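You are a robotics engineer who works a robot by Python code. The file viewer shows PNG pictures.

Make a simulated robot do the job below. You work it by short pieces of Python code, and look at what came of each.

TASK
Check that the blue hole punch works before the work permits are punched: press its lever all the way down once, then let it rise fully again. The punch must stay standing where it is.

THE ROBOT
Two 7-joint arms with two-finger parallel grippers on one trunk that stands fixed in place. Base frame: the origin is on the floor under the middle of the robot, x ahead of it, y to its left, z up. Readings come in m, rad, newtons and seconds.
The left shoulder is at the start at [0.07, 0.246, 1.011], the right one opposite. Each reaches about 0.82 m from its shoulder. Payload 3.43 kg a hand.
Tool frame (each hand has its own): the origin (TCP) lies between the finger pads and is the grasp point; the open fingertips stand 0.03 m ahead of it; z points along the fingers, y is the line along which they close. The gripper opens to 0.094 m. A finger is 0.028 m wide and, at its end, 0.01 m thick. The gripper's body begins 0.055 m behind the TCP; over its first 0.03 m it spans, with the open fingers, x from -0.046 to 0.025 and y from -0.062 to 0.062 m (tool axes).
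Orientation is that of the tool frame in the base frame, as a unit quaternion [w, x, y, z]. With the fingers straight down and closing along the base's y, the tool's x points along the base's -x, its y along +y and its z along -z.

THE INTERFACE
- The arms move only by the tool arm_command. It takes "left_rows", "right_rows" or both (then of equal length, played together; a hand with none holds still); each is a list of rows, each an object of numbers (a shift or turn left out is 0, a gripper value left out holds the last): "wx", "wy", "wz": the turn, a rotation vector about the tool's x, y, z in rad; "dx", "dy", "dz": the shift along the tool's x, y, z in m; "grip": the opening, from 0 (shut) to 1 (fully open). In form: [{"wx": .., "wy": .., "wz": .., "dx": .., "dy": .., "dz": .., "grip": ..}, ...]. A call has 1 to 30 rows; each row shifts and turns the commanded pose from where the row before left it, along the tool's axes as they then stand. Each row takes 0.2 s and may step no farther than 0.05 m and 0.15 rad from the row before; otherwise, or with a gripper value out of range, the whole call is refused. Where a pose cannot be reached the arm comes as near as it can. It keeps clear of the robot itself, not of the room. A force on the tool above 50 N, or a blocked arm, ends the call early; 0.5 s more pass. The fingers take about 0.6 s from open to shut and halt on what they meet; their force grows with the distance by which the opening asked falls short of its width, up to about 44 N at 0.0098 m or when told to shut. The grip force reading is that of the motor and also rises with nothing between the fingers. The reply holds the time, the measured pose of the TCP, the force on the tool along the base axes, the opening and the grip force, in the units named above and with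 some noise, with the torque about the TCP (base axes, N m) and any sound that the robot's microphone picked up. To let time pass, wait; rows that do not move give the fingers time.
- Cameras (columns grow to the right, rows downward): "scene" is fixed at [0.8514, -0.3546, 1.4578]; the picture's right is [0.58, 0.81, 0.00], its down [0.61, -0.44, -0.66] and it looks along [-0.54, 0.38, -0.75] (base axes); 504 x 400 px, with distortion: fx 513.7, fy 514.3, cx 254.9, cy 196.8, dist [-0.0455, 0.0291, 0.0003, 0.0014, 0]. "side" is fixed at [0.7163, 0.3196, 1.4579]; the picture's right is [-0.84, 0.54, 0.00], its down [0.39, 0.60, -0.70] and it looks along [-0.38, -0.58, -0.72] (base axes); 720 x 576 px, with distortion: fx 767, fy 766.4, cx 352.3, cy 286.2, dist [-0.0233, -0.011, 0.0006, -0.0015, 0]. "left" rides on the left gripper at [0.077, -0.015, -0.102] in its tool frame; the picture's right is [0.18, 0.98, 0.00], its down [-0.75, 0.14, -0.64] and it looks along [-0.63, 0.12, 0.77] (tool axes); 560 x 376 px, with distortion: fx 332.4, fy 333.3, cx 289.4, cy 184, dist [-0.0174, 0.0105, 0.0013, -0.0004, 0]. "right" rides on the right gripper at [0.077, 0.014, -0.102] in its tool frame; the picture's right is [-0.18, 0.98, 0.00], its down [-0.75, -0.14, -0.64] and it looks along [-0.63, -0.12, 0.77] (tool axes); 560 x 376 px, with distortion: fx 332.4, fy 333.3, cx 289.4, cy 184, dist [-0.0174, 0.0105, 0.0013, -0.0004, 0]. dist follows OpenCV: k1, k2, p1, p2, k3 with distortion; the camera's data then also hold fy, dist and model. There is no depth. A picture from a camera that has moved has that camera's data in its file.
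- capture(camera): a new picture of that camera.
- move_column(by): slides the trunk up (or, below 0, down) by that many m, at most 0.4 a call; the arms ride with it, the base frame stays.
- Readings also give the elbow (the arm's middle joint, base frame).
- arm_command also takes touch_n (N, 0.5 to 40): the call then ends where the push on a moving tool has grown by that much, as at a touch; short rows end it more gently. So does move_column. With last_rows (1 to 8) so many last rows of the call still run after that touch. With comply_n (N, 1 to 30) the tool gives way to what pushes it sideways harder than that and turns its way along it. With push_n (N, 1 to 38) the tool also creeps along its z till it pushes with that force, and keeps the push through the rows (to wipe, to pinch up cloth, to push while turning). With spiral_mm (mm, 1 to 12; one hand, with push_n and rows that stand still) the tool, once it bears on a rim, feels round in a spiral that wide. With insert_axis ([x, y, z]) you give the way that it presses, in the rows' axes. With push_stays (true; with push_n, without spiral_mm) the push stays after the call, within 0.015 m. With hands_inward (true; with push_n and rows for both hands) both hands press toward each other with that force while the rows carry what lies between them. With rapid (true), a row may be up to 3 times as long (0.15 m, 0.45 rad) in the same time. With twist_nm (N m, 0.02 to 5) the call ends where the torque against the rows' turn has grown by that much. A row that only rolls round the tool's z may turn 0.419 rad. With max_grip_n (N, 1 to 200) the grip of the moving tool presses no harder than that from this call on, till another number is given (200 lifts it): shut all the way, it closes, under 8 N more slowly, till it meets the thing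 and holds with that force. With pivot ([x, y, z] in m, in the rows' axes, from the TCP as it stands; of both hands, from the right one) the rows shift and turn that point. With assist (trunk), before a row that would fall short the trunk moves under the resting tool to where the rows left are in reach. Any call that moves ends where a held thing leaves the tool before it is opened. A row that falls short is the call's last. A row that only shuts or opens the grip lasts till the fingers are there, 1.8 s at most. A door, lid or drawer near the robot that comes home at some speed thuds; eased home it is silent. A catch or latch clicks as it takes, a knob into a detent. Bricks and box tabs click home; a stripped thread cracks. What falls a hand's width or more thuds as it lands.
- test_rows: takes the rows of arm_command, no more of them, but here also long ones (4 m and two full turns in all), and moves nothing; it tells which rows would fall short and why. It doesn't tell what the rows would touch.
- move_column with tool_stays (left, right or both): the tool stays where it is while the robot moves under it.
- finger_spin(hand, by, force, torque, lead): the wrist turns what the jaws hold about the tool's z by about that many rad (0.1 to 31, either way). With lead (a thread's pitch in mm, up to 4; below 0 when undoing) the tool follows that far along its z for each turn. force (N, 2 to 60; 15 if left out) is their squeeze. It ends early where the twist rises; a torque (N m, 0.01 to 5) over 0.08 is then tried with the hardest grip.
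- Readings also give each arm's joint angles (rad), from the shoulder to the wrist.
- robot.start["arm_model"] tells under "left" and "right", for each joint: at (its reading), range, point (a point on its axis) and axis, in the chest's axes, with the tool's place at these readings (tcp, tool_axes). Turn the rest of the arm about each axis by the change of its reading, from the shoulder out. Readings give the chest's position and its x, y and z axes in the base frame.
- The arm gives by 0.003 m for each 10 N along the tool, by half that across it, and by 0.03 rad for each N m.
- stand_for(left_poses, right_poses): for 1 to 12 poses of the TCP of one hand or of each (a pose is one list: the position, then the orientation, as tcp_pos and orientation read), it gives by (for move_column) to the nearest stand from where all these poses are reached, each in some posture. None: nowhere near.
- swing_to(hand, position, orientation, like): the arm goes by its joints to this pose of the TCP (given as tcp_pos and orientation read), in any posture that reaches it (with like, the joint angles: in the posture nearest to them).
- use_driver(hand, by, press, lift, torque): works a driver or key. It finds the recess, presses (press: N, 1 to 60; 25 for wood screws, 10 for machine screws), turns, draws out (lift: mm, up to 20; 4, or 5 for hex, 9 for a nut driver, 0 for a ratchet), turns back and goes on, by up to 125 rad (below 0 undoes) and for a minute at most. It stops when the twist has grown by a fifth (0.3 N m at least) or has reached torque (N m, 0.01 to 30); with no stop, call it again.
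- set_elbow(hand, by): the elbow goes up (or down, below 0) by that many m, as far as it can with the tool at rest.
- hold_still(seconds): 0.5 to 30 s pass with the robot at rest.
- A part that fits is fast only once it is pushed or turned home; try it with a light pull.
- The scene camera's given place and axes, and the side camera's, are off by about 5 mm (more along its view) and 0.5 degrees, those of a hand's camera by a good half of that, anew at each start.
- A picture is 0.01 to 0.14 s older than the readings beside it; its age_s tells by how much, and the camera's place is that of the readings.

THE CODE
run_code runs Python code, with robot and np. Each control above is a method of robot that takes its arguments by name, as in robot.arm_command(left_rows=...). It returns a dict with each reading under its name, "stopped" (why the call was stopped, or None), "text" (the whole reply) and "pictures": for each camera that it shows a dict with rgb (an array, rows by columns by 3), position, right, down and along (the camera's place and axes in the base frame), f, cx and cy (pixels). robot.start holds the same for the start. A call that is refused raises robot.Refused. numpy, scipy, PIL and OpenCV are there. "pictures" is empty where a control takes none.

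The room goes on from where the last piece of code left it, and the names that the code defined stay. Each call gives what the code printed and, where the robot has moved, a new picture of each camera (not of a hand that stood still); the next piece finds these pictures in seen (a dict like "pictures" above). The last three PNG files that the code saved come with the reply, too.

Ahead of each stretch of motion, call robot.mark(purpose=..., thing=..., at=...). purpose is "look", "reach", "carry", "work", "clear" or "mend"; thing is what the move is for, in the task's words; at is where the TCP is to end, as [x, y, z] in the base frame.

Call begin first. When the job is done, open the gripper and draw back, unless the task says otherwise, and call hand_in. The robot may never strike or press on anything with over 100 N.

Request:
begin()

```text
The code runs in /workdir/runs/start0.
t: 0.0
left_tcp_pos: [0.5884, 0.1619, 0.9602]
left_orientation: [0.0, 0.001, 1.0, 0.0]
left_force: [0.2, 0.4, -0.7]
left_torque: [0.0, 0.02, 0.02]
left_finger_gap: 0.0939
left_finger_force: 0.1
left_joint angles: [2.501, -0.059, 0.176, 1.244, 0.37, -1.492, 0.628]
left_elbow: [0.2661, 0.2221, 1.2273]
right_tcp_pos: [0.4859, -0.3317, 1.0419]
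right_orientation: [0.0, 0.001, 1.0, 0.0]
right_force: [-0.4, 0.0, 0.4]
right_torque: [0.0, -0.03, 0.01]
right_finger_gap: 0.0939
right_finger_force: 0.2
right_joint angles: [2.295, 1.028, 1.264, 1.599, 1.037, 2.403, 2.803]
right_elbow: [0.2071, -0.4791, 1.1194]
trunk travel left (down, up): [-0.591, 0.249]
chest position: [0.0004, -0.0003, 1.0103]
chest axes: [[1.0, -0.0002, -0.0002], [0.0002, 1.0, 0.0001], [0.0002, -0.0001, 1.0]]
at 0 s; pictures: scene, right, left, side
```

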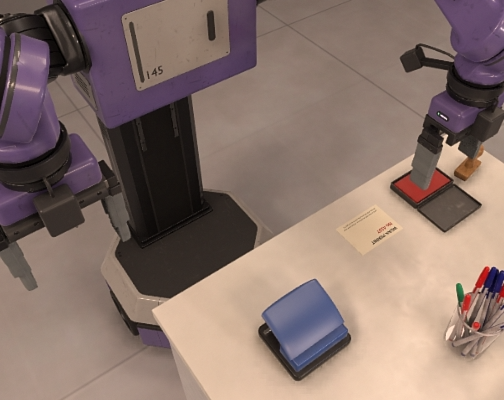

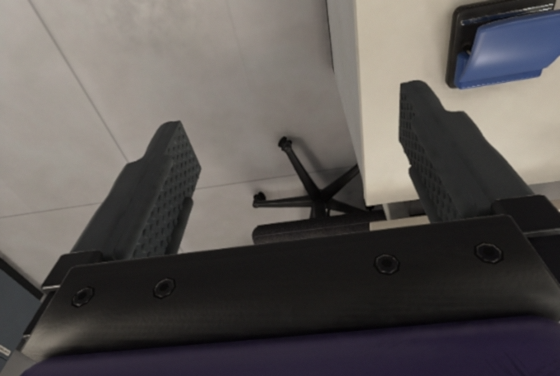

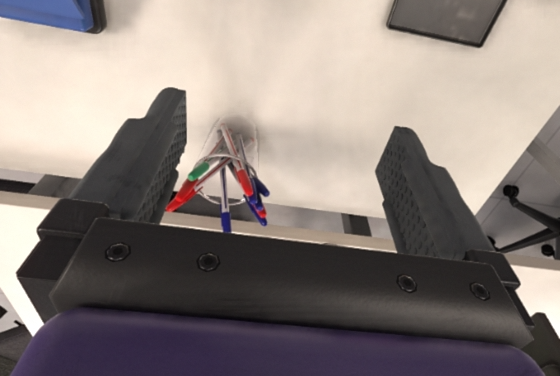

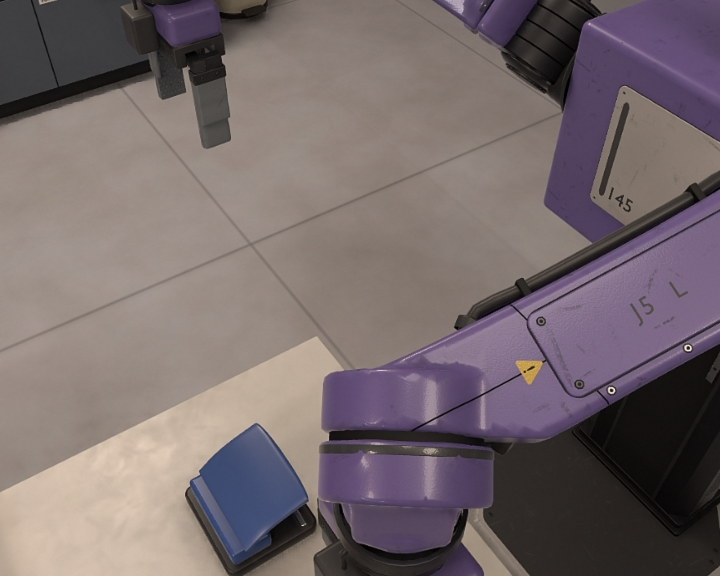

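```python
from PIL import Image
import cv2
S=robot.start
print(S.keys())
P=S['pictures']
for k,v in P.items():
    print(k,{a:(b if a!='rgb' else b.shape) for a,b in v.items()})
def crop(p,box,s,name):
    im=Image.fromarray(p['rgb']).crop(box)
    im=im.resize((im.width*s,im.height*s),Image.BICUBIC); im.save(name)
crop(P['scene'],(245,265,365,395),8,'a.png')
crop(P['side'],(175,410,335,576),6,'b.png')
crop(P['right'],(430,0,560,110),8,'c.png')
print(S['arm_model'])
```

```text
dict_keys(['stopped', 'text', 't', 'left_tcp_pos', 'left_orientation', 'left_force', 'left_torque', 'left_finger_gap', 'left_finger_force', 'left_joint angles', 'left_elbow', 'right_tcp_pos', 'right_orientation', 'right_force', 'right_torque', 'right_finger_gap', 'right_finger_force', 'right_joint angles', 'right_elbow', 'trunk travel left (down, up)', 'chest position', 'chest axes', 'pictures', 'arm_model'])
scene {'position': array([ 0.8514, -0.3546,  1.4578]), 'right': array([0.5814, 0.8136, 0.    ]), 'down': array([ 0.6107, -0.4364, -0.6608]), 'along': array([-0.5376,  0.3842, -0.7506]), 'f': 513.7, 'cx': 254.9, 'cy': 196.8, 'fy': 514.3, 'dist': array([-0.0455,  0.0291,  0.0003,  0.0014,  0.    ]), 'model': 'radial', 'age_s': 0.064, 'rgb': (400, 504, 3)}
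right {'position': array([ 0.4095, -0.3172,  1.1433]), 'right': array([0.1842, 0.9829, 0.0019]), 'down': array([ 0.7537, -0.1425,  0.6416]), 'along': array([ 0.6309, -0.1168, -0.7671]), 'f': 332.4, 'cx': 289.4, 'cy': 184.0, 'fy': 333.3, 'dist': array([-0.0174,  0.0105,  0.0013, -0.0004,  0.    ]), 'model': 'radial', 'age_s': 0.019, 'rgb': (376, 560, 3)}
left {'position': array([0.51  , 0.1478, 1.0612]), 'right': array([-0.1819,  0.9833,  0.    ]), 'down': array([0.7544, 0.1395, 0.6414]), 'along': array([ 0.6307,  0.1167, -0.7672]), 'f': 332.4, 'cx': 289.4, 'cy': 184.0, 'fy': 333.3, 'dist': array([-0.0174,  0.0105,  0.0013, -0.0004,  0.    ]), 'model': 'radial', 'age_s': 0.026, 'rgb': (376, 560, 3)}
side {'position': array([0.7163, 0.3196, 1.4579]), 'right': array([-0.8385,  0.5449,  0.    ]), 'down': array([ 0.3913,  0.6022, -0.6958]), 'along': array([-0.3791, -0.5835, -0.7182]), 'f': 767.0, 'cx': 352.3, 'cy': 286.2, 'fy': 766.4, 'dist': array([-0.0233, -0.011 ,  0.0006, -0.0015,  0.    ]), 'model': 'radial', 'age_s': 0.127, 'rgb': (576, 720, 3)}
{'left': {'at': [2.50053, -0.05864, 0.17715, 1.24407, 0.37071, -1.49243, 0.62832], 'range': [[-1.15192, 2.96706], [-0.40143, 2.56563], [-2.56563, 2.56563], [0.03491, 2.51327], [-2.86234, 2.86234], [-2.86234, 2.86234], [-3.00197, 3.00197]], 'point': [[0.0698, 0.1772, 0.0001], [0.0698, 0.2464, 0.0001], [0.1217, 0.2413, 0.0696], [0.2659, 0.2243, 0.214], [0.3751, 0.2045, 0.2092], [0.5873, 0.1623, 0.1391], [0.5873, 0.1623, 0.0841]], 'axis': [[0.0, -1.0, 0.0001], [-0.8016, 0.0001, 0.5979], [-0.5969, 0.0584, -0.8002], [0.1757, 0.9827, -0.0593], [-0.933, 0.1854, 0.3083], [-0.51, -0.7, 0.4999], [-0.0005, 0.0001, 1.0]], 'slides': [False, False, False, False, False, False, False], 'tcp': [0.5874, 0.1623, -0.0509], 'tool_axes': [[-1.0, 0.0011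, -0.0005], [0.0011, 1.0, -0.0001], [0.0005, -0.0001, -1.0]]}, 'right': {'at': [2.29476, 1.02765, 1.26449, 1.5989, 1.0362, 2.40349, 2.80335], 'range': [[-1.15192, 2.96706], [-0.40143, 2.56563], [-2.56563, 2.56563], [0.03491, 2.51327], [-2.86234, 2.86234], [-2.86234, 2.86234], [-3.00197, 3.00197]], 'point': [[0.0698, -0.177, 0.0001], [0.0698, -0.2462, 0.0001], [0.1035, -0.3205, 0.0299], [0.206, -0.4794, 0.1086], [0.3038, -0.4491, 0.1517], [0.4858, -0.3316, 0.221], [0.4858, -0.3316, 0.166]], 'axis': [[0.0, -1.0, 0.0001], [0.6624, -0.0001, -0.7491], [0.3872, -0.856, 0.3425], [-0.4381, 0.156, 0.8853], [0.8001, 0.5166, 0.305], [0.2882, 0.8168, -0.4997], [0.0002, 0.0005, -1.0]], 'slides': [False, False, False, False, False, False, False], 'tcp': [0.4858, -0.3315, 0.031], 'tool_axes': [[-1.0, 0.001, -0.0002], [0.001, 1.0, 0.0005], [0.0002, 0.0005, -1.0]]}}
at 0 s; pictures: a.png, b.png, c.png
```

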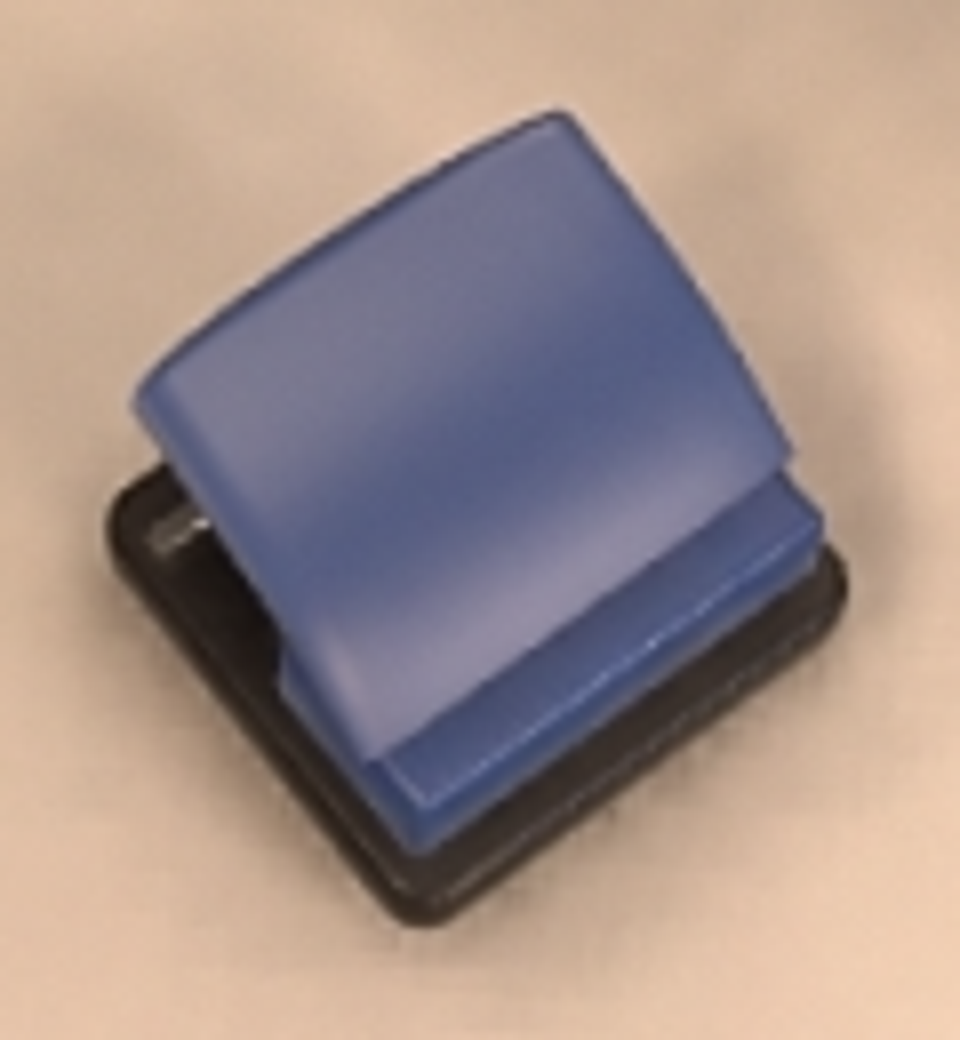

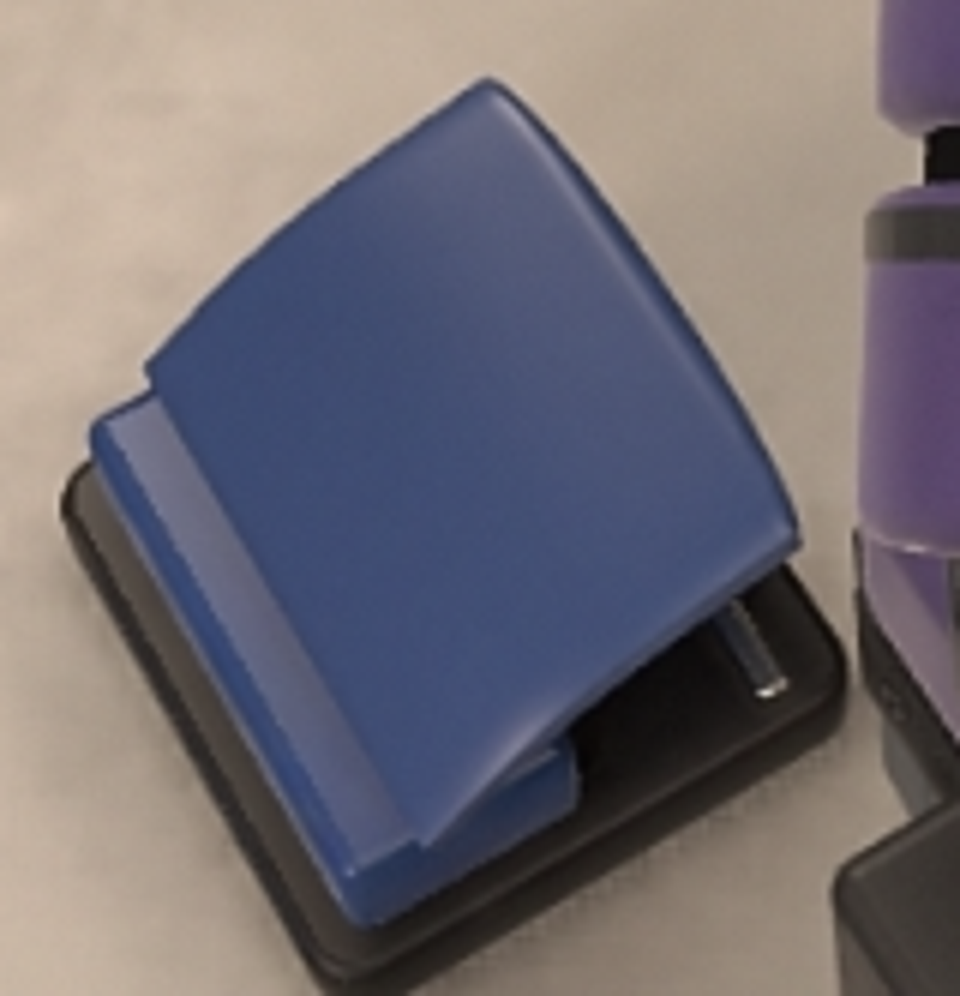

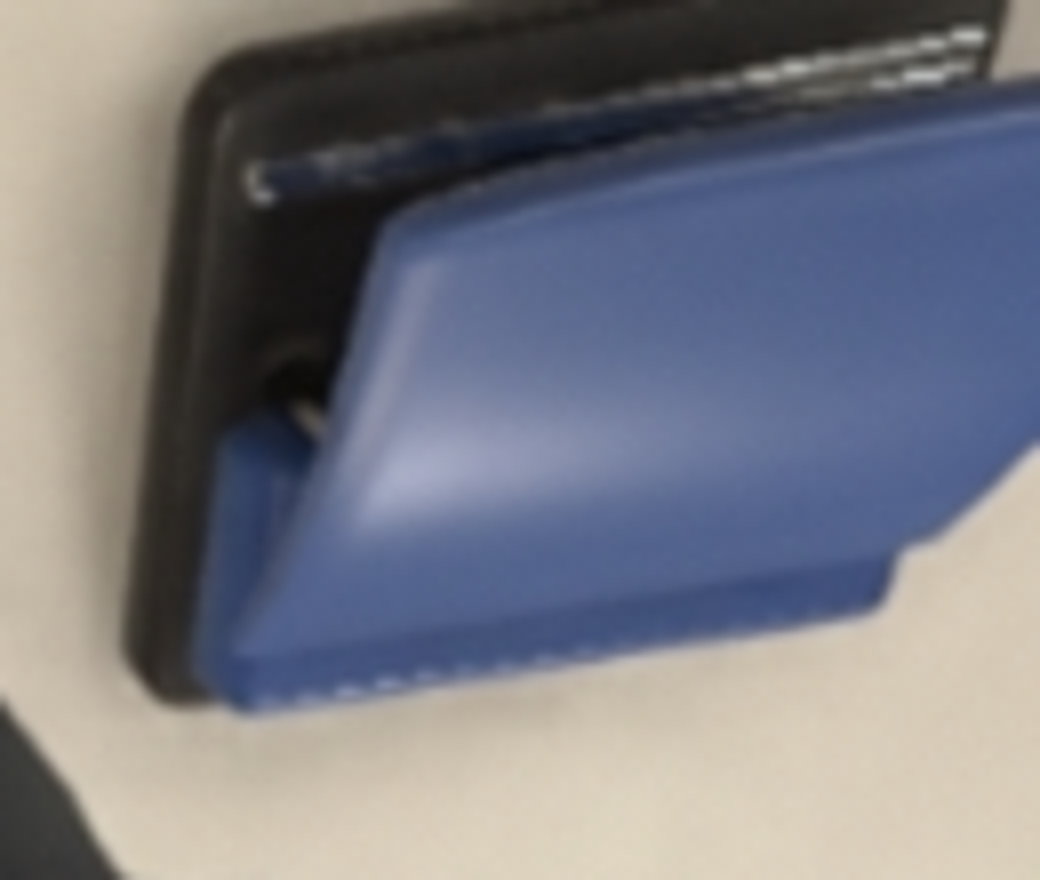

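```python
def ray(p,u,v):
    K=np.array([[p['f'],0,p['cx']],[0,p.get('fy',p['f']),p['cy']],[0,0,1]])
    x,y=cv2.undistortPoints(np.array([[[u,v]]],float),K,np.array(p['dist'],float))[0,0]
    d=x*p['right']+y*p['down']+p['along']
    return np.array(p['position']),d/np.linalg.norm(d)
def proj(p,X):
    X=np.atleast_2d(X)-p['position']
    c=np.stack([X@p['right'],X@p['down'],X@p['along']],1)
    K=np.array([[p['f'],0,p['cx']],[0,p.get('fy',p['f']),p['cy']],[0,0,1]])
    return cv2.projectPoints(c,np.zeros(3),np.zeros(3),K,np.array(p['dist'],float))[0][:,0]
def tri(rs):
    A=np.zeros((3,3));b=np.zeros(3)
    for o,d in rs:
        M=np.eye(3)-np.outer(d,d);A+=M;b+=M@o
    X=np.linalg.solve(A,b)
    return X,[round(float(np.linalg.norm(np.cross(X-o,d)))*1000,1) for o,d in rs]
def onz(r,z):
    o,d=r; return o+d*(z-o[2])/d[2]
sc=lambda u,v:ray(P['scene'],245+(u+.5)/8-.5,265+(v+.5)/8-.5)
sd=lambda u,v:ray(P['side'],175+(u+.5)/6-.5,410+(v+.5)/6-.5)
rt=lambda u,v:ray(P['right'],430+(u+.5)/8-.5,(v+.5)/8-.5)
np.set_printoptions(precision=4,suppress=True)
F={'lev front R':[sc(135,400),sd(487,80),rt(390,225)],
'lev front L':[sc(562,112),sd(800,535)],
'lev rear R':[sc(370,762),sd(148,370),rt(235,655)],
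'lev rear L':[sc(793,455),sd(425,848),rt(935,540)],
'hous rear R':[sc(425,803),sd(100,425),rt(240,710)],
'hous rear L':[sc(820,520),sd(350,872),rt(880,605)],
'bar R':[sc(158,540),rt(255,182)],
'table corner':[ray(P['scene'],153,310),ray(P['side'],317,337)],
'base rear R':[sc(420,905),sd(70,500),rt(170,690)],
'base rear L':[sc(840,580),sd(335,975)],
}
for k,v in F.items(): print(k,*tri(v))
crop(P['left'],(0,0,130,60),8,'c.png')
```

```text
lev front R [ 0.5478 -0.1301  0.7591] [3.7, 1.8, 2.7]
lev front L [ 0.5478 -0.0218  0.7625] [0.9, 0.9]
lev rear R [ 0.6212 -0.1288  0.7293] [3.5, 1.3, 2.8]
lev rear L [ 0.6209 -0.0225  0.7296] [2.5, 0.8, 2.4]
hous rear R [ 0.6326 -0.125   0.7266] [3.8, 1.2, 3.2]
hous rear L [ 0.6328 -0.0263  0.7267] [2.7, 1.1, 2.1]
bar R [ 0.5545 -0.126   0.7056] [2.3, 2.3]
table corner [ 0.4051 -0.2478  0.6929] [3.5, 3.5]
base rear R [ 0.6401 -0.1286  0.702 ] [2.2, 1.1, 1.6]
base rear L [ 0.6402 -0.0209  0.7091] [0.1, 0.1]
at 0 s; pictures: c.png
```

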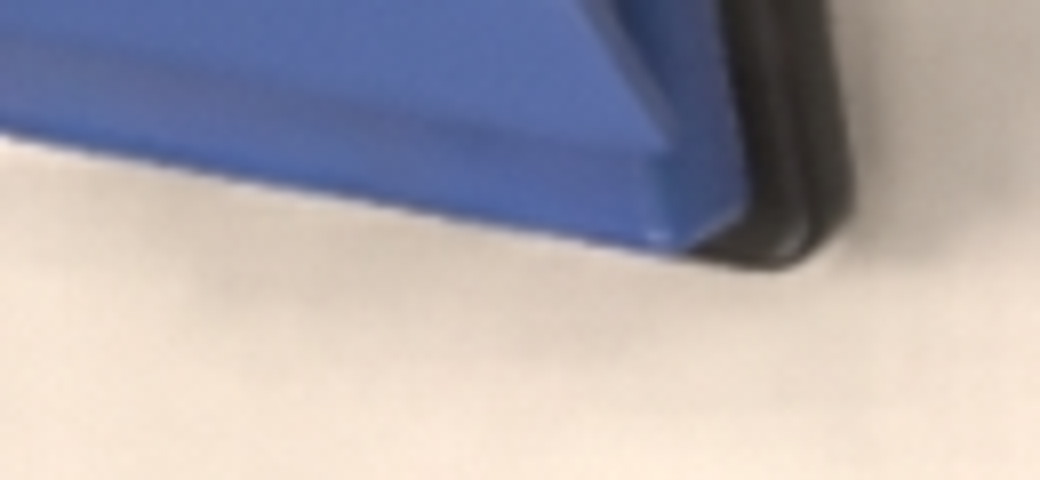

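```python
from scipy.optimize import least_squares
from scipy.spatial.transform import Rotation as R
def ony(r,y):
    o,d=r; return o+d*(y-o[1])/d[1]
# small bundle adjustment with priors
pix={'scene':lambda u,v:(245+(u+.5)/8-.5,265+(v+.5)/8-.5),'side':lambda u,v:(175+(u+.5)/6-.5,410+(v+.5)/6-.5),'right':lambda u,v:(430+(u+.5)/8-.5,(v+.5)/8-.5),'left':lambda u,v:((u+.5)/8-.5,(v+.5)/8-.5)}
O={'fR':{'scene':(135,400),'side':(487,80),'right':(390,225)},
'fL':{'scene':(562,112),'side':(800,535)},
'rR':{'scene':(370,762),'side':(148,370),'right':(235,655)},
'rL':{'scene':(793,455),'side':(425,848),'right':(935,540),'left':(672,148)},
'hR':{'scene':(425,803),'side':(100,425),'right':(240,705)},
'hL':{'scene':(818,520),'side':(350,872),'right':(878,602),'left':(658,238)}}
obs=[(k,c,pix[c](*uv)) for k,v in O.items() for c,uv in v.items()]+[('tc','scene',(153,310)),('tc','side',(317,337))]
names=list(O)+['tc']; cams=['scene','side','right','left']
def adj(c,x):
    p=dict(P[c]);Q=R.from_rotvec(x[3:])
    p['position']=p['position']+x[:3]
    for a in('right','down','along'):p[a]=Q.apply(p[a])
    return p
X0=np.array([tri([ray(P[c],*uv) for k2,c,uv in obs if k2==k])[0] for k in names])
def res(x):
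    C={c:adj(c,x[6*i:6*i+6]) for i,c in enumerate(cams)};X=x[24:].reshape(-1,3);r=[]
    for k,c,uv in obs:r+=list((proj(C[c],X[names.index(k)])[0]-uv)/0.8)
    for i,c in enumerate(cams):
        s=1 if i<2 else .55
        r+=list(x[6*i:6*i+3]/(.004*s))+list(x[6*i+3:6*i+6]/(.006*s))
    return np.array(r)
sol=least_squares(res,np.r_[np.zeros(24),X0.ravel()])
C={c:adj(c,sol.x[6*i:6*i+6]) for i,c in enumerate(cams)}
print(sol.cost,sol.x[:24].reshape(4,6))
for k,X in zip(names,sol.x[24:].reshape(-1,3)):print(k,X)
rr=lambda c,u,v:ray(C[c],*pix[c](u,v))
print('profile L edge (side)');
for uv in [(425,845),(480,780),(550,715),(650,640),(730,575),(790,530),(800,548),(650,665),(560,735)]:print(uv,ony(rr('side',*uv),-0.0225))
print('profile R edge (side)');
for uv in [(148,365),(220,285),(300,210),(400,135),(485,78)]:print(uv,ony(rr('side',*uv),-0.128))
print('base front, right cam', [onz(rr('right',*uv),0.693) for uv in [(230,50),(450,2),(185,110),(125,650)]])
print('base, side', [onz(rr('side',*uv),0.703) for uv in [(795,570),(838,640),(820,700),(400,950)]])
print('base, scene', [onz(rr('scene',*uv),0.703) for uv in [(160,465),(120,490),(120,540),(400,890)]])
print('front mid', onz(rr('side',675,285),0.763), onz(rr('scene',340,225),0.763))
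```

```text
5.463871260833739 [[ 0.0009 -0.003   0.0031 -0.0049  0.0037 -0.0033]
 [-0.0019 -0.002  -0.0013  0.0003 -0.0025 -0.0007]
 [ 0.0007  0.001  -0.0001  0.0007 -0.0001  0.0011]
 [-0.0004  0.0005 -0.0004  0.0006  0.0004  0.0001]]
fR [ 0.5468 -0.1315  0.7598]
fL [ 0.5461 -0.0243  0.7595]
rR [ 0.6203 -0.1304  0.7298]
rL [ 0.6203 -0.0239  0.7297]
hR [ 0.6315 -0.1267  0.7266]
hL [ 0.6318 -0.0283  0.7272]
tc [ 0.4013 -0.2517  0.6892]
profile L edge (side)
(425, 845) [ 0.6203 -0.0225  0.7335]
(480, 780) [ 0.609  -0.0225  0.7441]
(550, 715) [ 0.5953 -0.0225  0.7519]
(650, 640) [ 0.5761 -0.0225  0.7574]
(730, 575) [ 0.5606 -0.0225  0.7634]
(790, 530) [ 0.549  -0.0225  0.7667]
(800, 548) [ 0.5474 -0.0225  0.7591]
(650, 665) [ 0.5767 -0.0225  0.7494]
(560, 735) [ 0.5942 -0.0225  0.7436]
profile R edge (side)
(148, 365) [ 0.6202 -0.128   0.7348]
(220, 285) [ 0.6043 -0.128   0.7472]
(300, 210) [ 0.5873 -0.128   0.7569]
(400, 135) [ 0.5668 -0.128   0.7635]
(485, 78) [ 0.5494 -0.128   0.7672]
base front, right cam [array([ 0.5389, -0.1279,  0.693 ]), array([ 0.5381, -0.0958,  0.693 ]), array([ 0.5465, -0.1337,  0.693 ]), array([ 0.635 , -0.1334,  0.693 ])]
base, side [array([ 0.537 , -0.0466,  0.703 ]), array([ 0.5375, -0.0308,  0.703 ]), array([ 0.546 , -0.0228,  0.703 ]), array([ 0.6285, -0.0226,  0.703 ])]
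base, scene [array([ 0.5373, -0.1174,  0.703 ]), array([ 0.5371, -0.1272,  0.703 ]), array([ 0.5459, -0.1337,  0.703 ]), array([ 0.6349, -0.1332,  0.703 ])]
front mid [ 0.5409 -0.0752  0.763 ] [ 0.5415 -0.0776  0.763 ]
at 0 s; pictures: none, as the robot has not moved
```

```python
def Rq(q): return R.from_quat([q[1],q[2],q[3],q[0]])
R0=Rq(S['right_orientation'])
cmd=np.array(S['right_tcp_pos'],float)
def rows_for(pts,grips=None):
    rows=[];p=cmd.copy()
    for i,q in enumerate(pts):
        d=R0.inv().apply(np.array(q)-p);p=np.array(q)
        r=dict(dx=float(d[0]),dy=float(d[1]),dz=float(d[2]))
        if grips is not None:r['grip']=float(grips[i])
        rows.append(r)
    return rows
goal=np.array([0.566,-0.078,0.815])
ctrl=np.array([0.566,-0.078,0.93])
n=15;t=np.arange(1,n+1)/n;s=t*t*(3-2*t)
pts=[(1-a)**2*cmd+2*a*(1-a)*ctrl+a*a*goal for a in s]
rows=rows_for(pts,np.clip(1-t*1.6,0,1))
print(max(np.linalg.norm([r['dx'],r['dy'],r['dz']]) for r in rows))
tr=robot.test_rows(right_rows=rows+[dict(dx=.004,dz=.03),dict(dx=.004,dz=.04)])
print(tr['text'])
```

```text
0.04015191908785472
every row is in reach
at 0 s; pictures: scene, side
```

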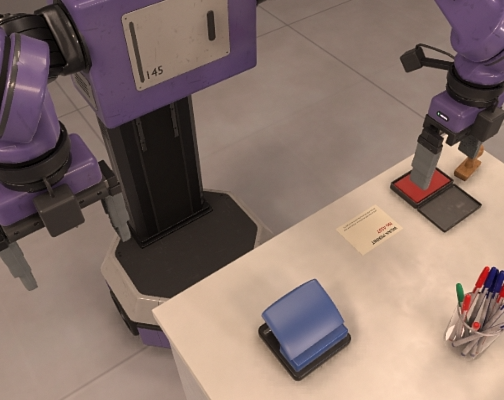

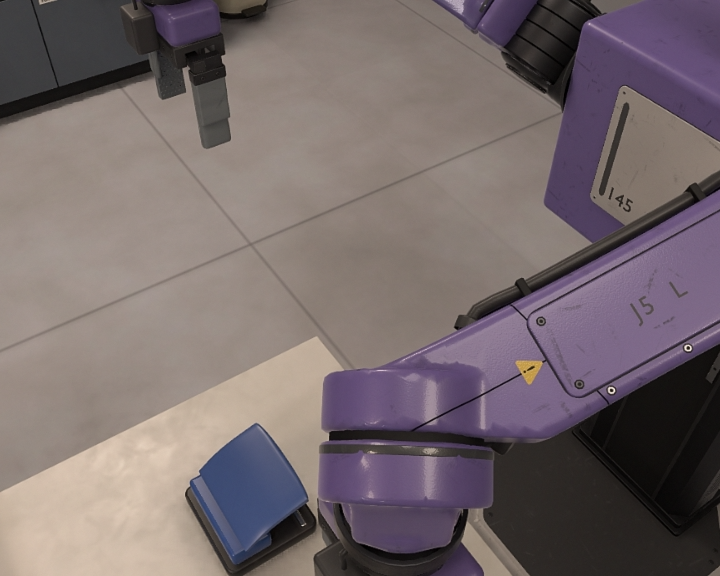

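```python
robot.mark(purpose="reach",thing="lever of the blue hole punch",at=goal.tolist())
r=robot.arm_command(right_rows=rows);cmd=goal.copy()
print(r['text'])
```

```text
t: 3.5
left_tcp_pos: [0.5886, 0.162, 0.9601]
left_orientation: [0.0, 0.001, 1.0, 0.0]
left_force: [-0.1, 0.0, -0.1]
left_torque: [-0.01, 0.01, 0.01]
left_finger_gap: 0.0939
left_finger_force: 0.1
left_joint angles: [2.499, -0.059, 0.178, 1.241, 0.372, -1.494, 0.63]
left_elbow: [0.2666, 0.2253, 1.225]
right_tcp_pos: [0.5667, -0.0766, 0.8147]
right_orientation: [-0.001, 0.0, 1.0, 0.0]
right_force: [0.1, 0.2, -0.5]
right_torque: [0.01, 0.0, -0.03]
right_finger_gap: 0.0
right_finger_force: 34.0
right_joint angles: [1.133, 0.269, 2.203, 1.354, 0.037, 2.492, 3.009]
right_elbow: [0.3364, -0.2993, 0.9069]
right joints allow a turn about the tool's z of: [0.349, -6.283]
trunk travel left (down, up): [-0.591, 0.249]
chest position: [0.0013, 0.0003, 1.0105]
chest axes: [[1.0, 0.0, -0.0002], [0.0, 1.0, 0.0], [0.0002, 0.0, 1.0]]
at 4 s; pictures: scene, right, side
```

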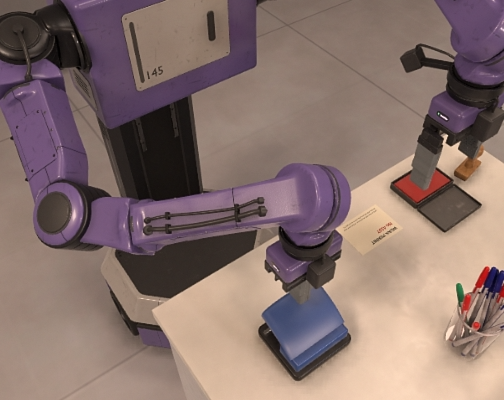

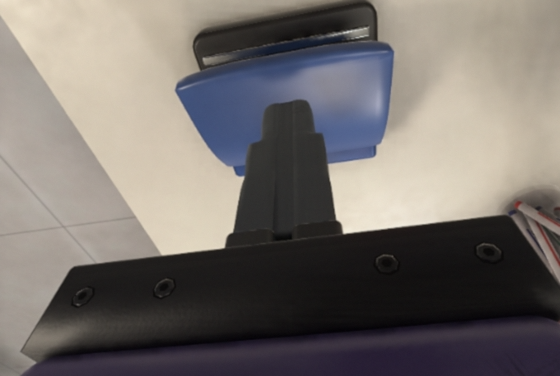

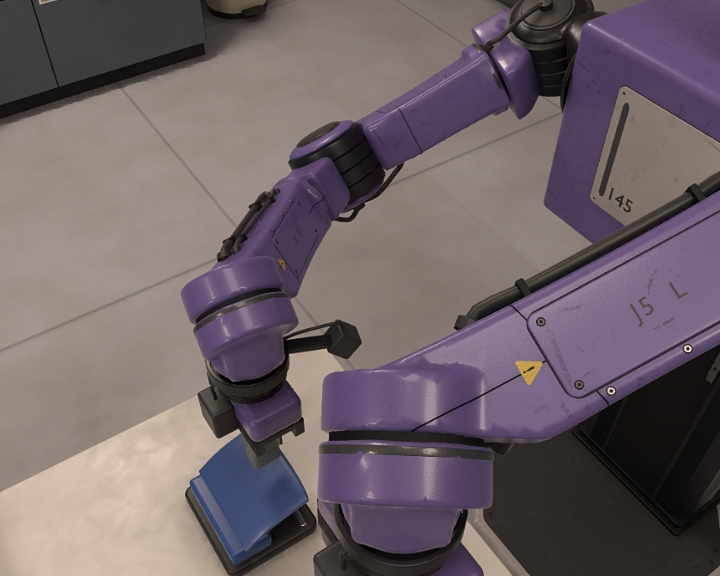

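```python
pre=dict(seen)
def show(r):
    print(r['stopped'],r['t'],r['right_tcp_pos'],r['right_orientation'],r['right_force'],r['right_torque'])
pts=[[0.566,-0.078,z] for z in (0.810,0.805,0.800,0.795)]+[[0.5645,-0.078,0.791],[0.563,-0.078,0.787],[0.5617,-0.078,0.783],[0.5606,-0.078,0.779],[0.5597,-0.078,0.775]]
rows=rows_for(pts)
robot.mark(purpose="work",thing="lever of the blue hole punch",at=[0.558,-0.078,0.765])
r=robot.arm_command(right_rows=rows,touch_n=25);cmd=np.array(pts[-1])
print(r['text'])
def crops(pp):
    crop(pp['scene'],(245,265,365,395),8,'a.png')
    crop(pp['side'],(175,410,335,576),6,'b.png')
crops(r['pictures'])
```

```text
t: 5.8
left_tcp_pos: [0.5877, 0.1617, 0.9599]
left_orientation: [0.001, 0.001, 1.0, 0.0]
left_force: [0.6, 0.0, -0.6]
left_torque: [-0.01, -0.02, -0.02]
left_finger_gap: 0.0939
left_finger_force: 0.1
left_joint angles: [2.499, -0.059, 0.178, 1.243, 0.372, -1.494, 0.628]
left_elbow: [0.2666, 0.2253, 1.225]
right_tcp_pos: [0.559, -0.0773, 0.7811]
right_orientation: [-0.001, -0.001, 1.0, -0.001]
right_force: [1.1, -1.8, 8.2]
right_torque: [-0.04, 0.11, -0.03]
right_finger_gap: 0.0
right_finger_force: 34.6
right_joint angles: [1.03, 0.264, 2.236, 1.379, -0.014, 2.442, 3.026]
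right_elbow: [0.3235, -0.2976, 0.8786]
right joints allow a turn about the tool's z of: [0.349, -6.283]
trunk travel left (down, up): [-0.591, 0.249]
chest position: [0.0001, 0.0003, 1.0107]
chest axes: [[1.0, -0.0001, 0.0008], [0.0001, 1.0, 0.0], [-0.0008, 0.0, 1.0]]
Traceback (most recent call last):
  File "code6", line 13, in <module>
    crops(r['pictures'])
    ~~~~~^^^^^^^^^^^^^^^
  File "code6", line 11, in crops
    crop(pp['scene'],(245,265,365,395),8,'a.png')
         ~~^^^^^^^^^
KeyError: 'scene'
at 6 s; pictures: scene, right, side
```

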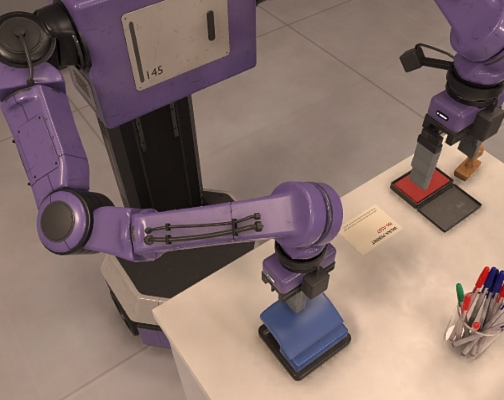

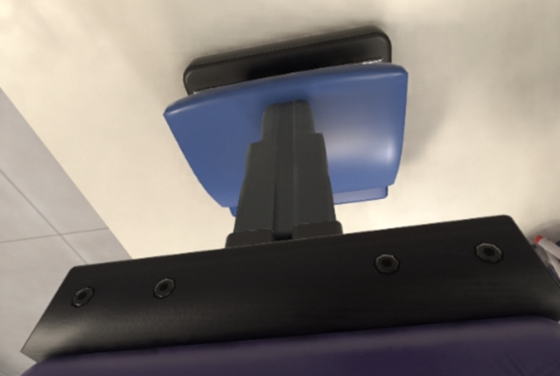

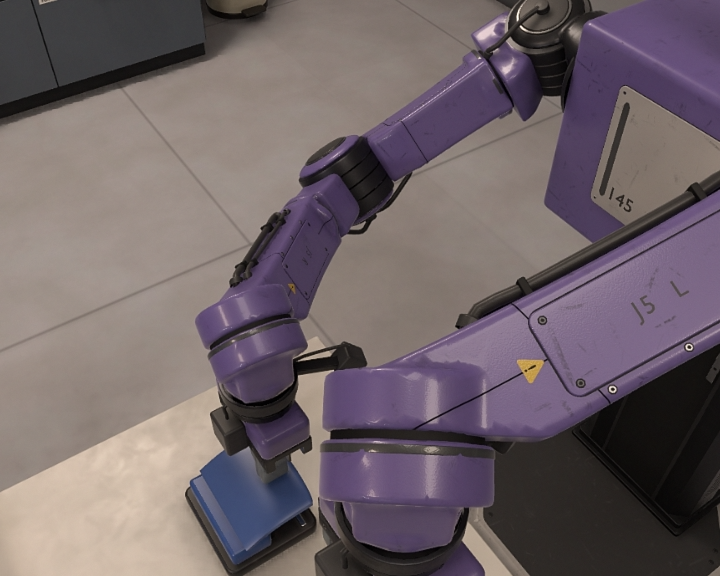

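```python
mid=dict(seen)
zs=np.arange(0.7725,0.7524,-0.0025)
pts=[[float(np.interp(z,[0.752,0.762,0.775],[0.5565,0.5574,0.5597])),-0.078,z] for z in zs]
rows=rows_for(pts)
robot.mark(purpose="work",thing="lever of the blue hole punch",at=[0.5565,-0.078,0.762])
r=robot.arm_command(right_rows=rows,touch_n=24);cmd=np.array(pts[-1])
print(r['text'])
```

```text
t: 8.2
left_tcp_pos: [0.5873, 0.1618, 0.9602]
left_orientation: [0.001, 0.001, 1.0, 0.0]
left_force: [0.8, -0.3, 0.1]
left_torque: [-0.04, 0.02, 0.0]
left_finger_gap: 0.0939
left_finger_force: 0.1
left_joint angles: [2.501, -0.059, 0.178, 1.241, 0.372, -1.496, 0.63]
left_elbow: [0.2666, 0.2253, 1.225]
right_tcp_pos: [0.5572, -0.0779, 0.7759]
right_orientation: [0.0, 0.0, 1.0, -0.001]
right_force: [-0.2, -2.0, 10.1]
right_torque: [-0.04, 0.18, 0.04]
right_finger_gap: 0.0
right_finger_force: 34.4
right_joint angles: [1.007, 0.257, 2.253, 1.386, -0.045, 2.45, 3.016]
right_elbow: [0.3213, -0.2977, 0.8709]
right joints allow a turn about the tool's z of: [0.349, -6.283]
trunk travel left (down, up): [-0.591, 0.249]
chest position: [-0.0002, 0.0003, 1.0102]
chest axes: [[1.0, 0.0003, 0.0012], [-0.0003, 1.0, 0.0], [-0.0012, 0.0, 1.0]]
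heard: thud
stopped in row 9 (right hand): the force on the tool changed by as much as was asked; the commanded pose now lies on the row's line, as far along as the tool got
at 8 s; pictures: scene, right, side
```

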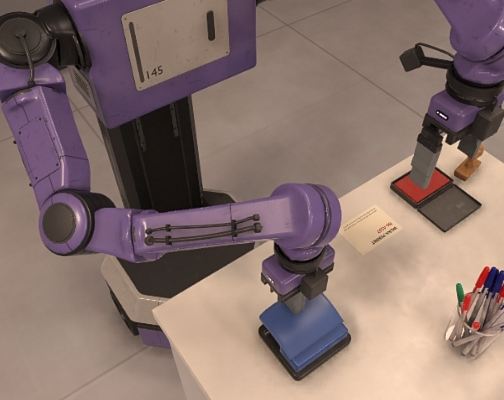

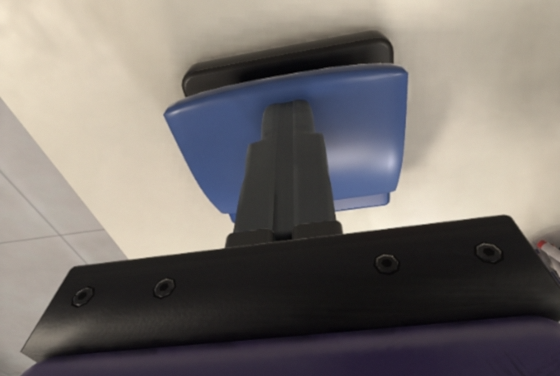

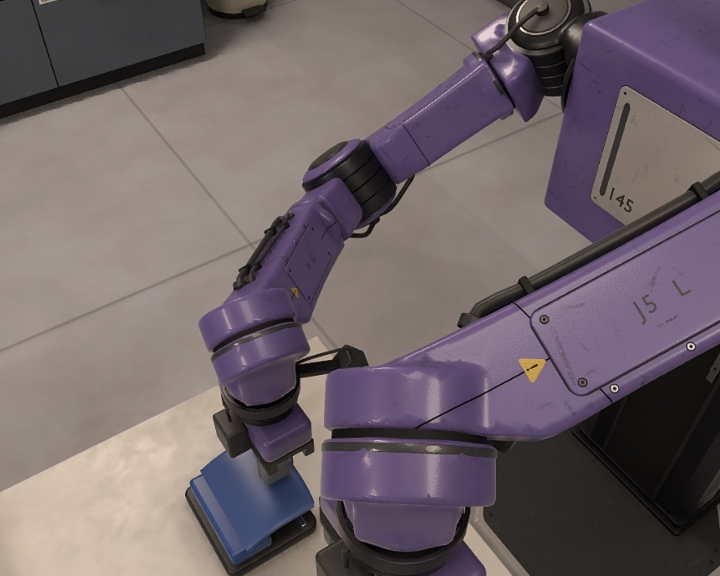

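```python
low=dict(seen)
crops(low)
crop(low['right'],(150,15,430,235),4,'c.png')
print({k:v for k,v in r.items() if k not in('pictures','text')}.keys())
```

```text
dict_keys(['stopped', 't', 'left_tcp_pos', 'left_orientation', 'left_force', 'left_torque', 'left_finger_gap', 'left_finger_force', 'left_joint angles', 'left_elbow', 'right_tcp_pos', 'right_orientation', 'right_force', 'right_torque', 'right_finger_gap', 'right_finger_force', 'right_joint angles', 'right_elbow', "right joints allow a turn about the tool's z of", 'trunk travel left (down, up)', 'chest position', 'chest axes', 'heard', 'stopped in row 9 (right hand)'])
at 8 s; pictures: a.png, b.png, c.png
```

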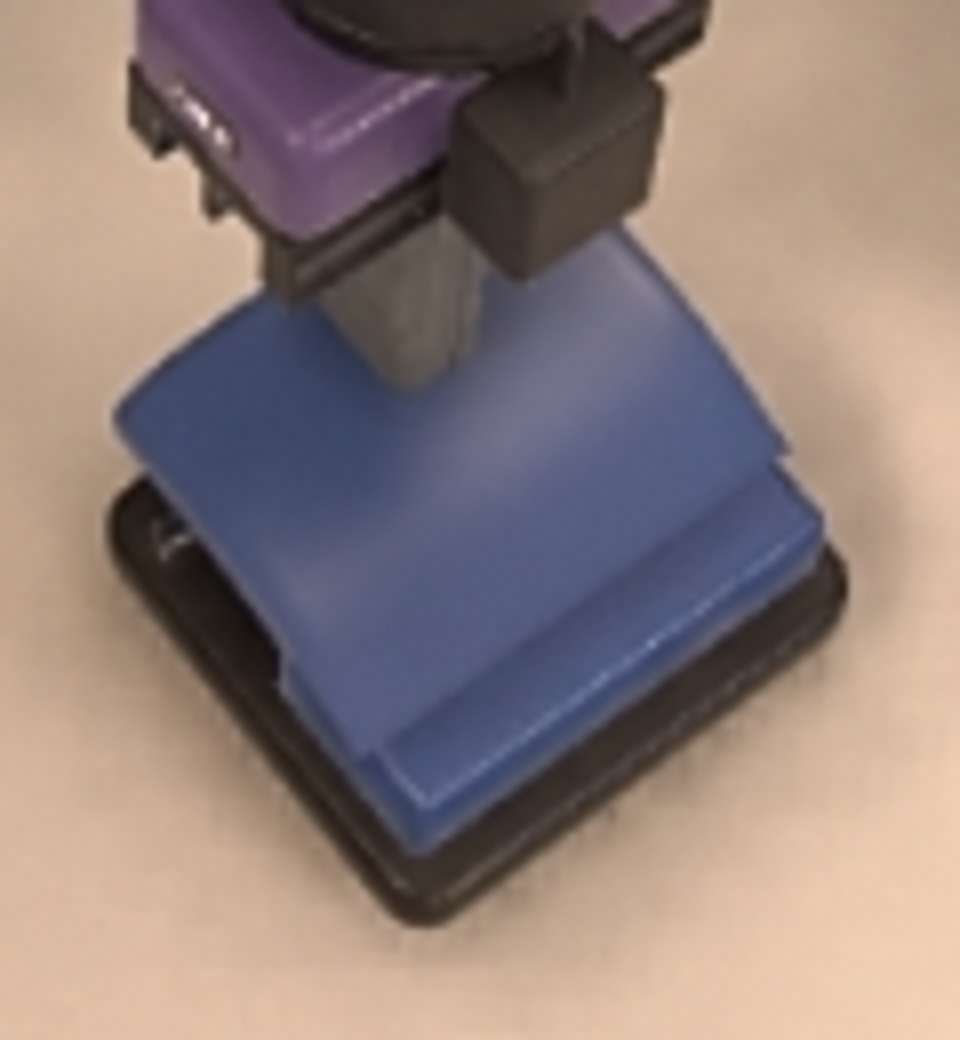

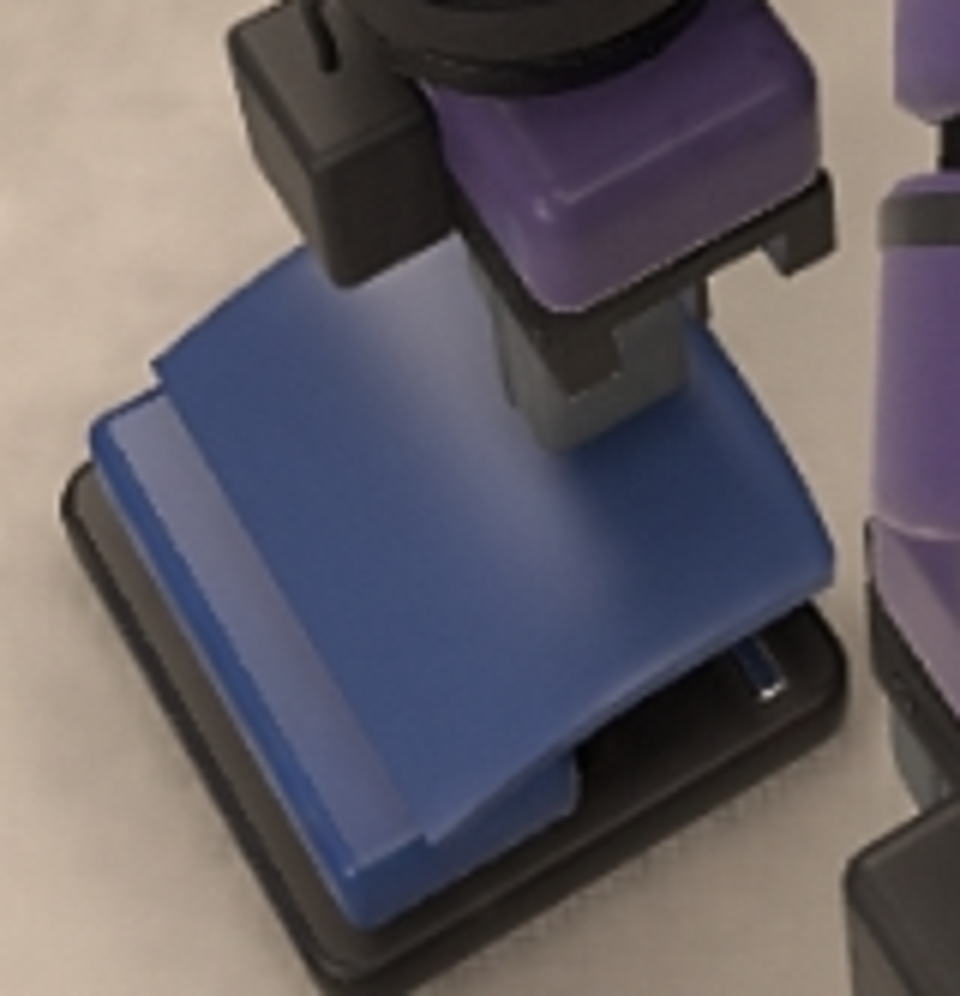

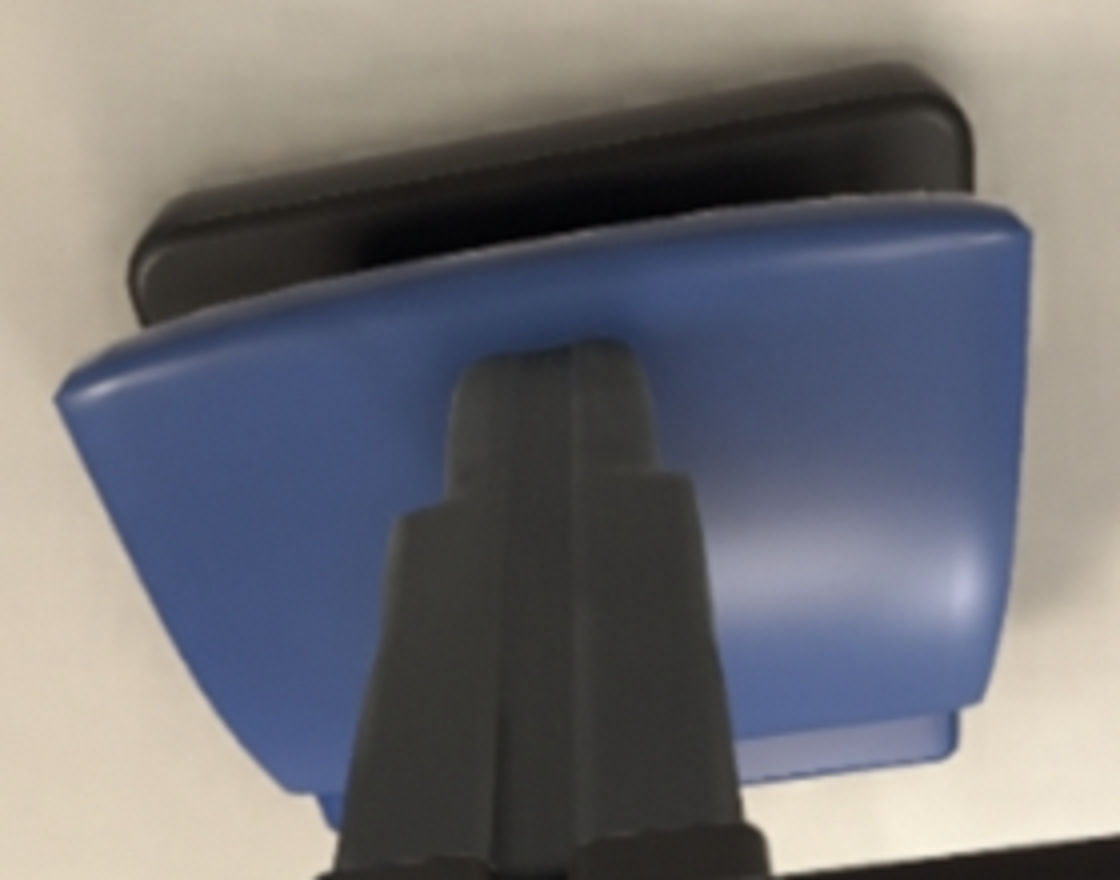

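```python
H=np.array([0.620,0.727])
def ang(X):return np.degrees(np.arctan2(X[2]-H[1],H[0]-X[0]))
rl=lambda u,v:ray(low['right'],150+(u+.5)/4-.5,15+(v+.5)/4-.5)
for nm,rs in {'R now':[rr('scene',113,420),rl(57,397)],'L now':[rr('side',832,575),rl(1030,232)],
 'R up':[rr('scene',131,405),ray(pre['right'],175,89)],'L up':[rr('side',801,540),ray(pre['right'],393,50)]}.items():
    X,e=tri(rs);print(nm,X,e,ang(X))
for uv in[(802,547),(832,585)]:
    X=ony(rr('side',*uv),-0.0235);print(X,ang(X))
```

```text
R now [ 0.5409 -0.1317  0.743 ] [0.0, 0.0] 11.455363415511174
L now [ 0.5417 -0.0245  0.7411] [0.7, 0.7] 10.203772767843263
R up [ 0.5475 -0.1319  0.759 ] [0.3, 0.3] 23.797729750421365
L up [ 0.5473 -0.0239  0.7598] [0.8, 0.8] 24.299368961402706
[ 0.5466 -0.0235  0.757 ] 22.190217522511983
[ 0.5415 -0.0235  0.7387] 8.508394220177532
at 8 s; pictures: none, as the robot has not moved
```

```python
robot.mark(purpose="work",thing="lever of the blue hole punch",at=[0.557,-0.078,0.770])
r=robot.arm_command(right_rows=[{'dz':0.0}]*6,push_n=34,push_stays=True)
print(r['text'])
```

```text
t: 9.7
left_tcp_pos: [0.5837, 0.162, 0.9627]
left_orientation: [0.002, 0.001, 1.0, 0.0]
left_force: [-0.1, -0.3, 0.2]
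left_mean force: [0.14, 0.08, 0.05]
left_torque: [-0.01, 0.02, 0.0]
left_finger_gap: 0.0939
left_finger_force: 0.1
left_joint angles: [2.499, -0.059, 0.176, 1.243, 0.37, -1.492, 0.628]
left_elbow: [0.2666, 0.2253, 1.225]
right_tcp_pos: [0.5564, -0.0791, 0.7713]
right_orientation: [0.006, 0.001, 1.0, 0.0]
right_force: [-3.6, -5.1, 34.5]
right_mean force: [-2.8, -2.8, 23.47]
right_still pressing with: 34
right_torque: [-0.16, 0.12, -0.01]
right_finger_gap: 0.0
right_finger_force: 33.8
right_joint angles: [0.991, 0.253, 2.262, 1.386, -0.054, 2.429, 3.023]
right_elbow: [0.3226, -0.2943, 0.8717]
right joints allow a turn about the tool's z of: [0.349, -6.283]
trunk travel left (down, up): [-0.591, 0.249]
chest position: [-0.0047, 0.0003, 1.0118]
chest axes: [[1.0, -0.0003, 0.0044], [0.0003, 1.0, 0.0], [-0.0044, 0.0, 1.0]]
at 10 s; pictures: scene, right, side
```

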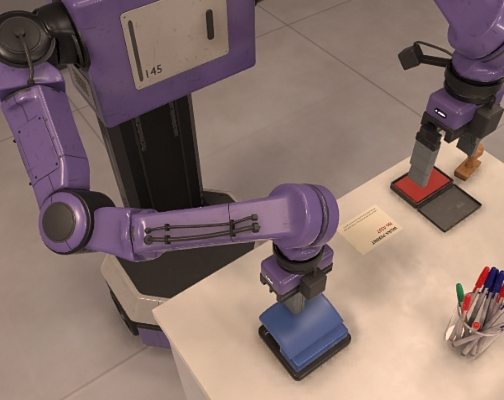

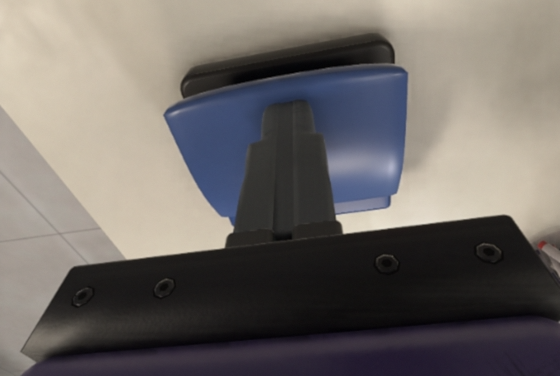

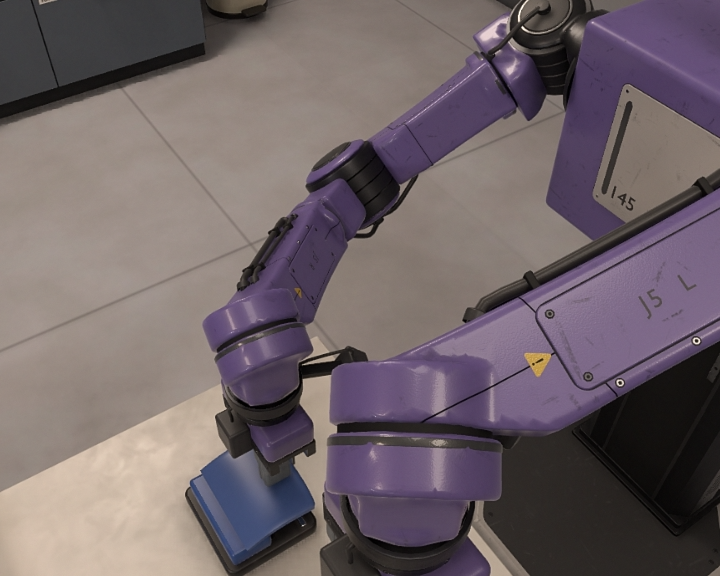

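```python
bot=dict(seen)
crops(bot)
crop(bot['right'],(150,15,430,235),4,'c.png')
```

```text
at 10 s; pictures: a.png, b.png, c.png
```

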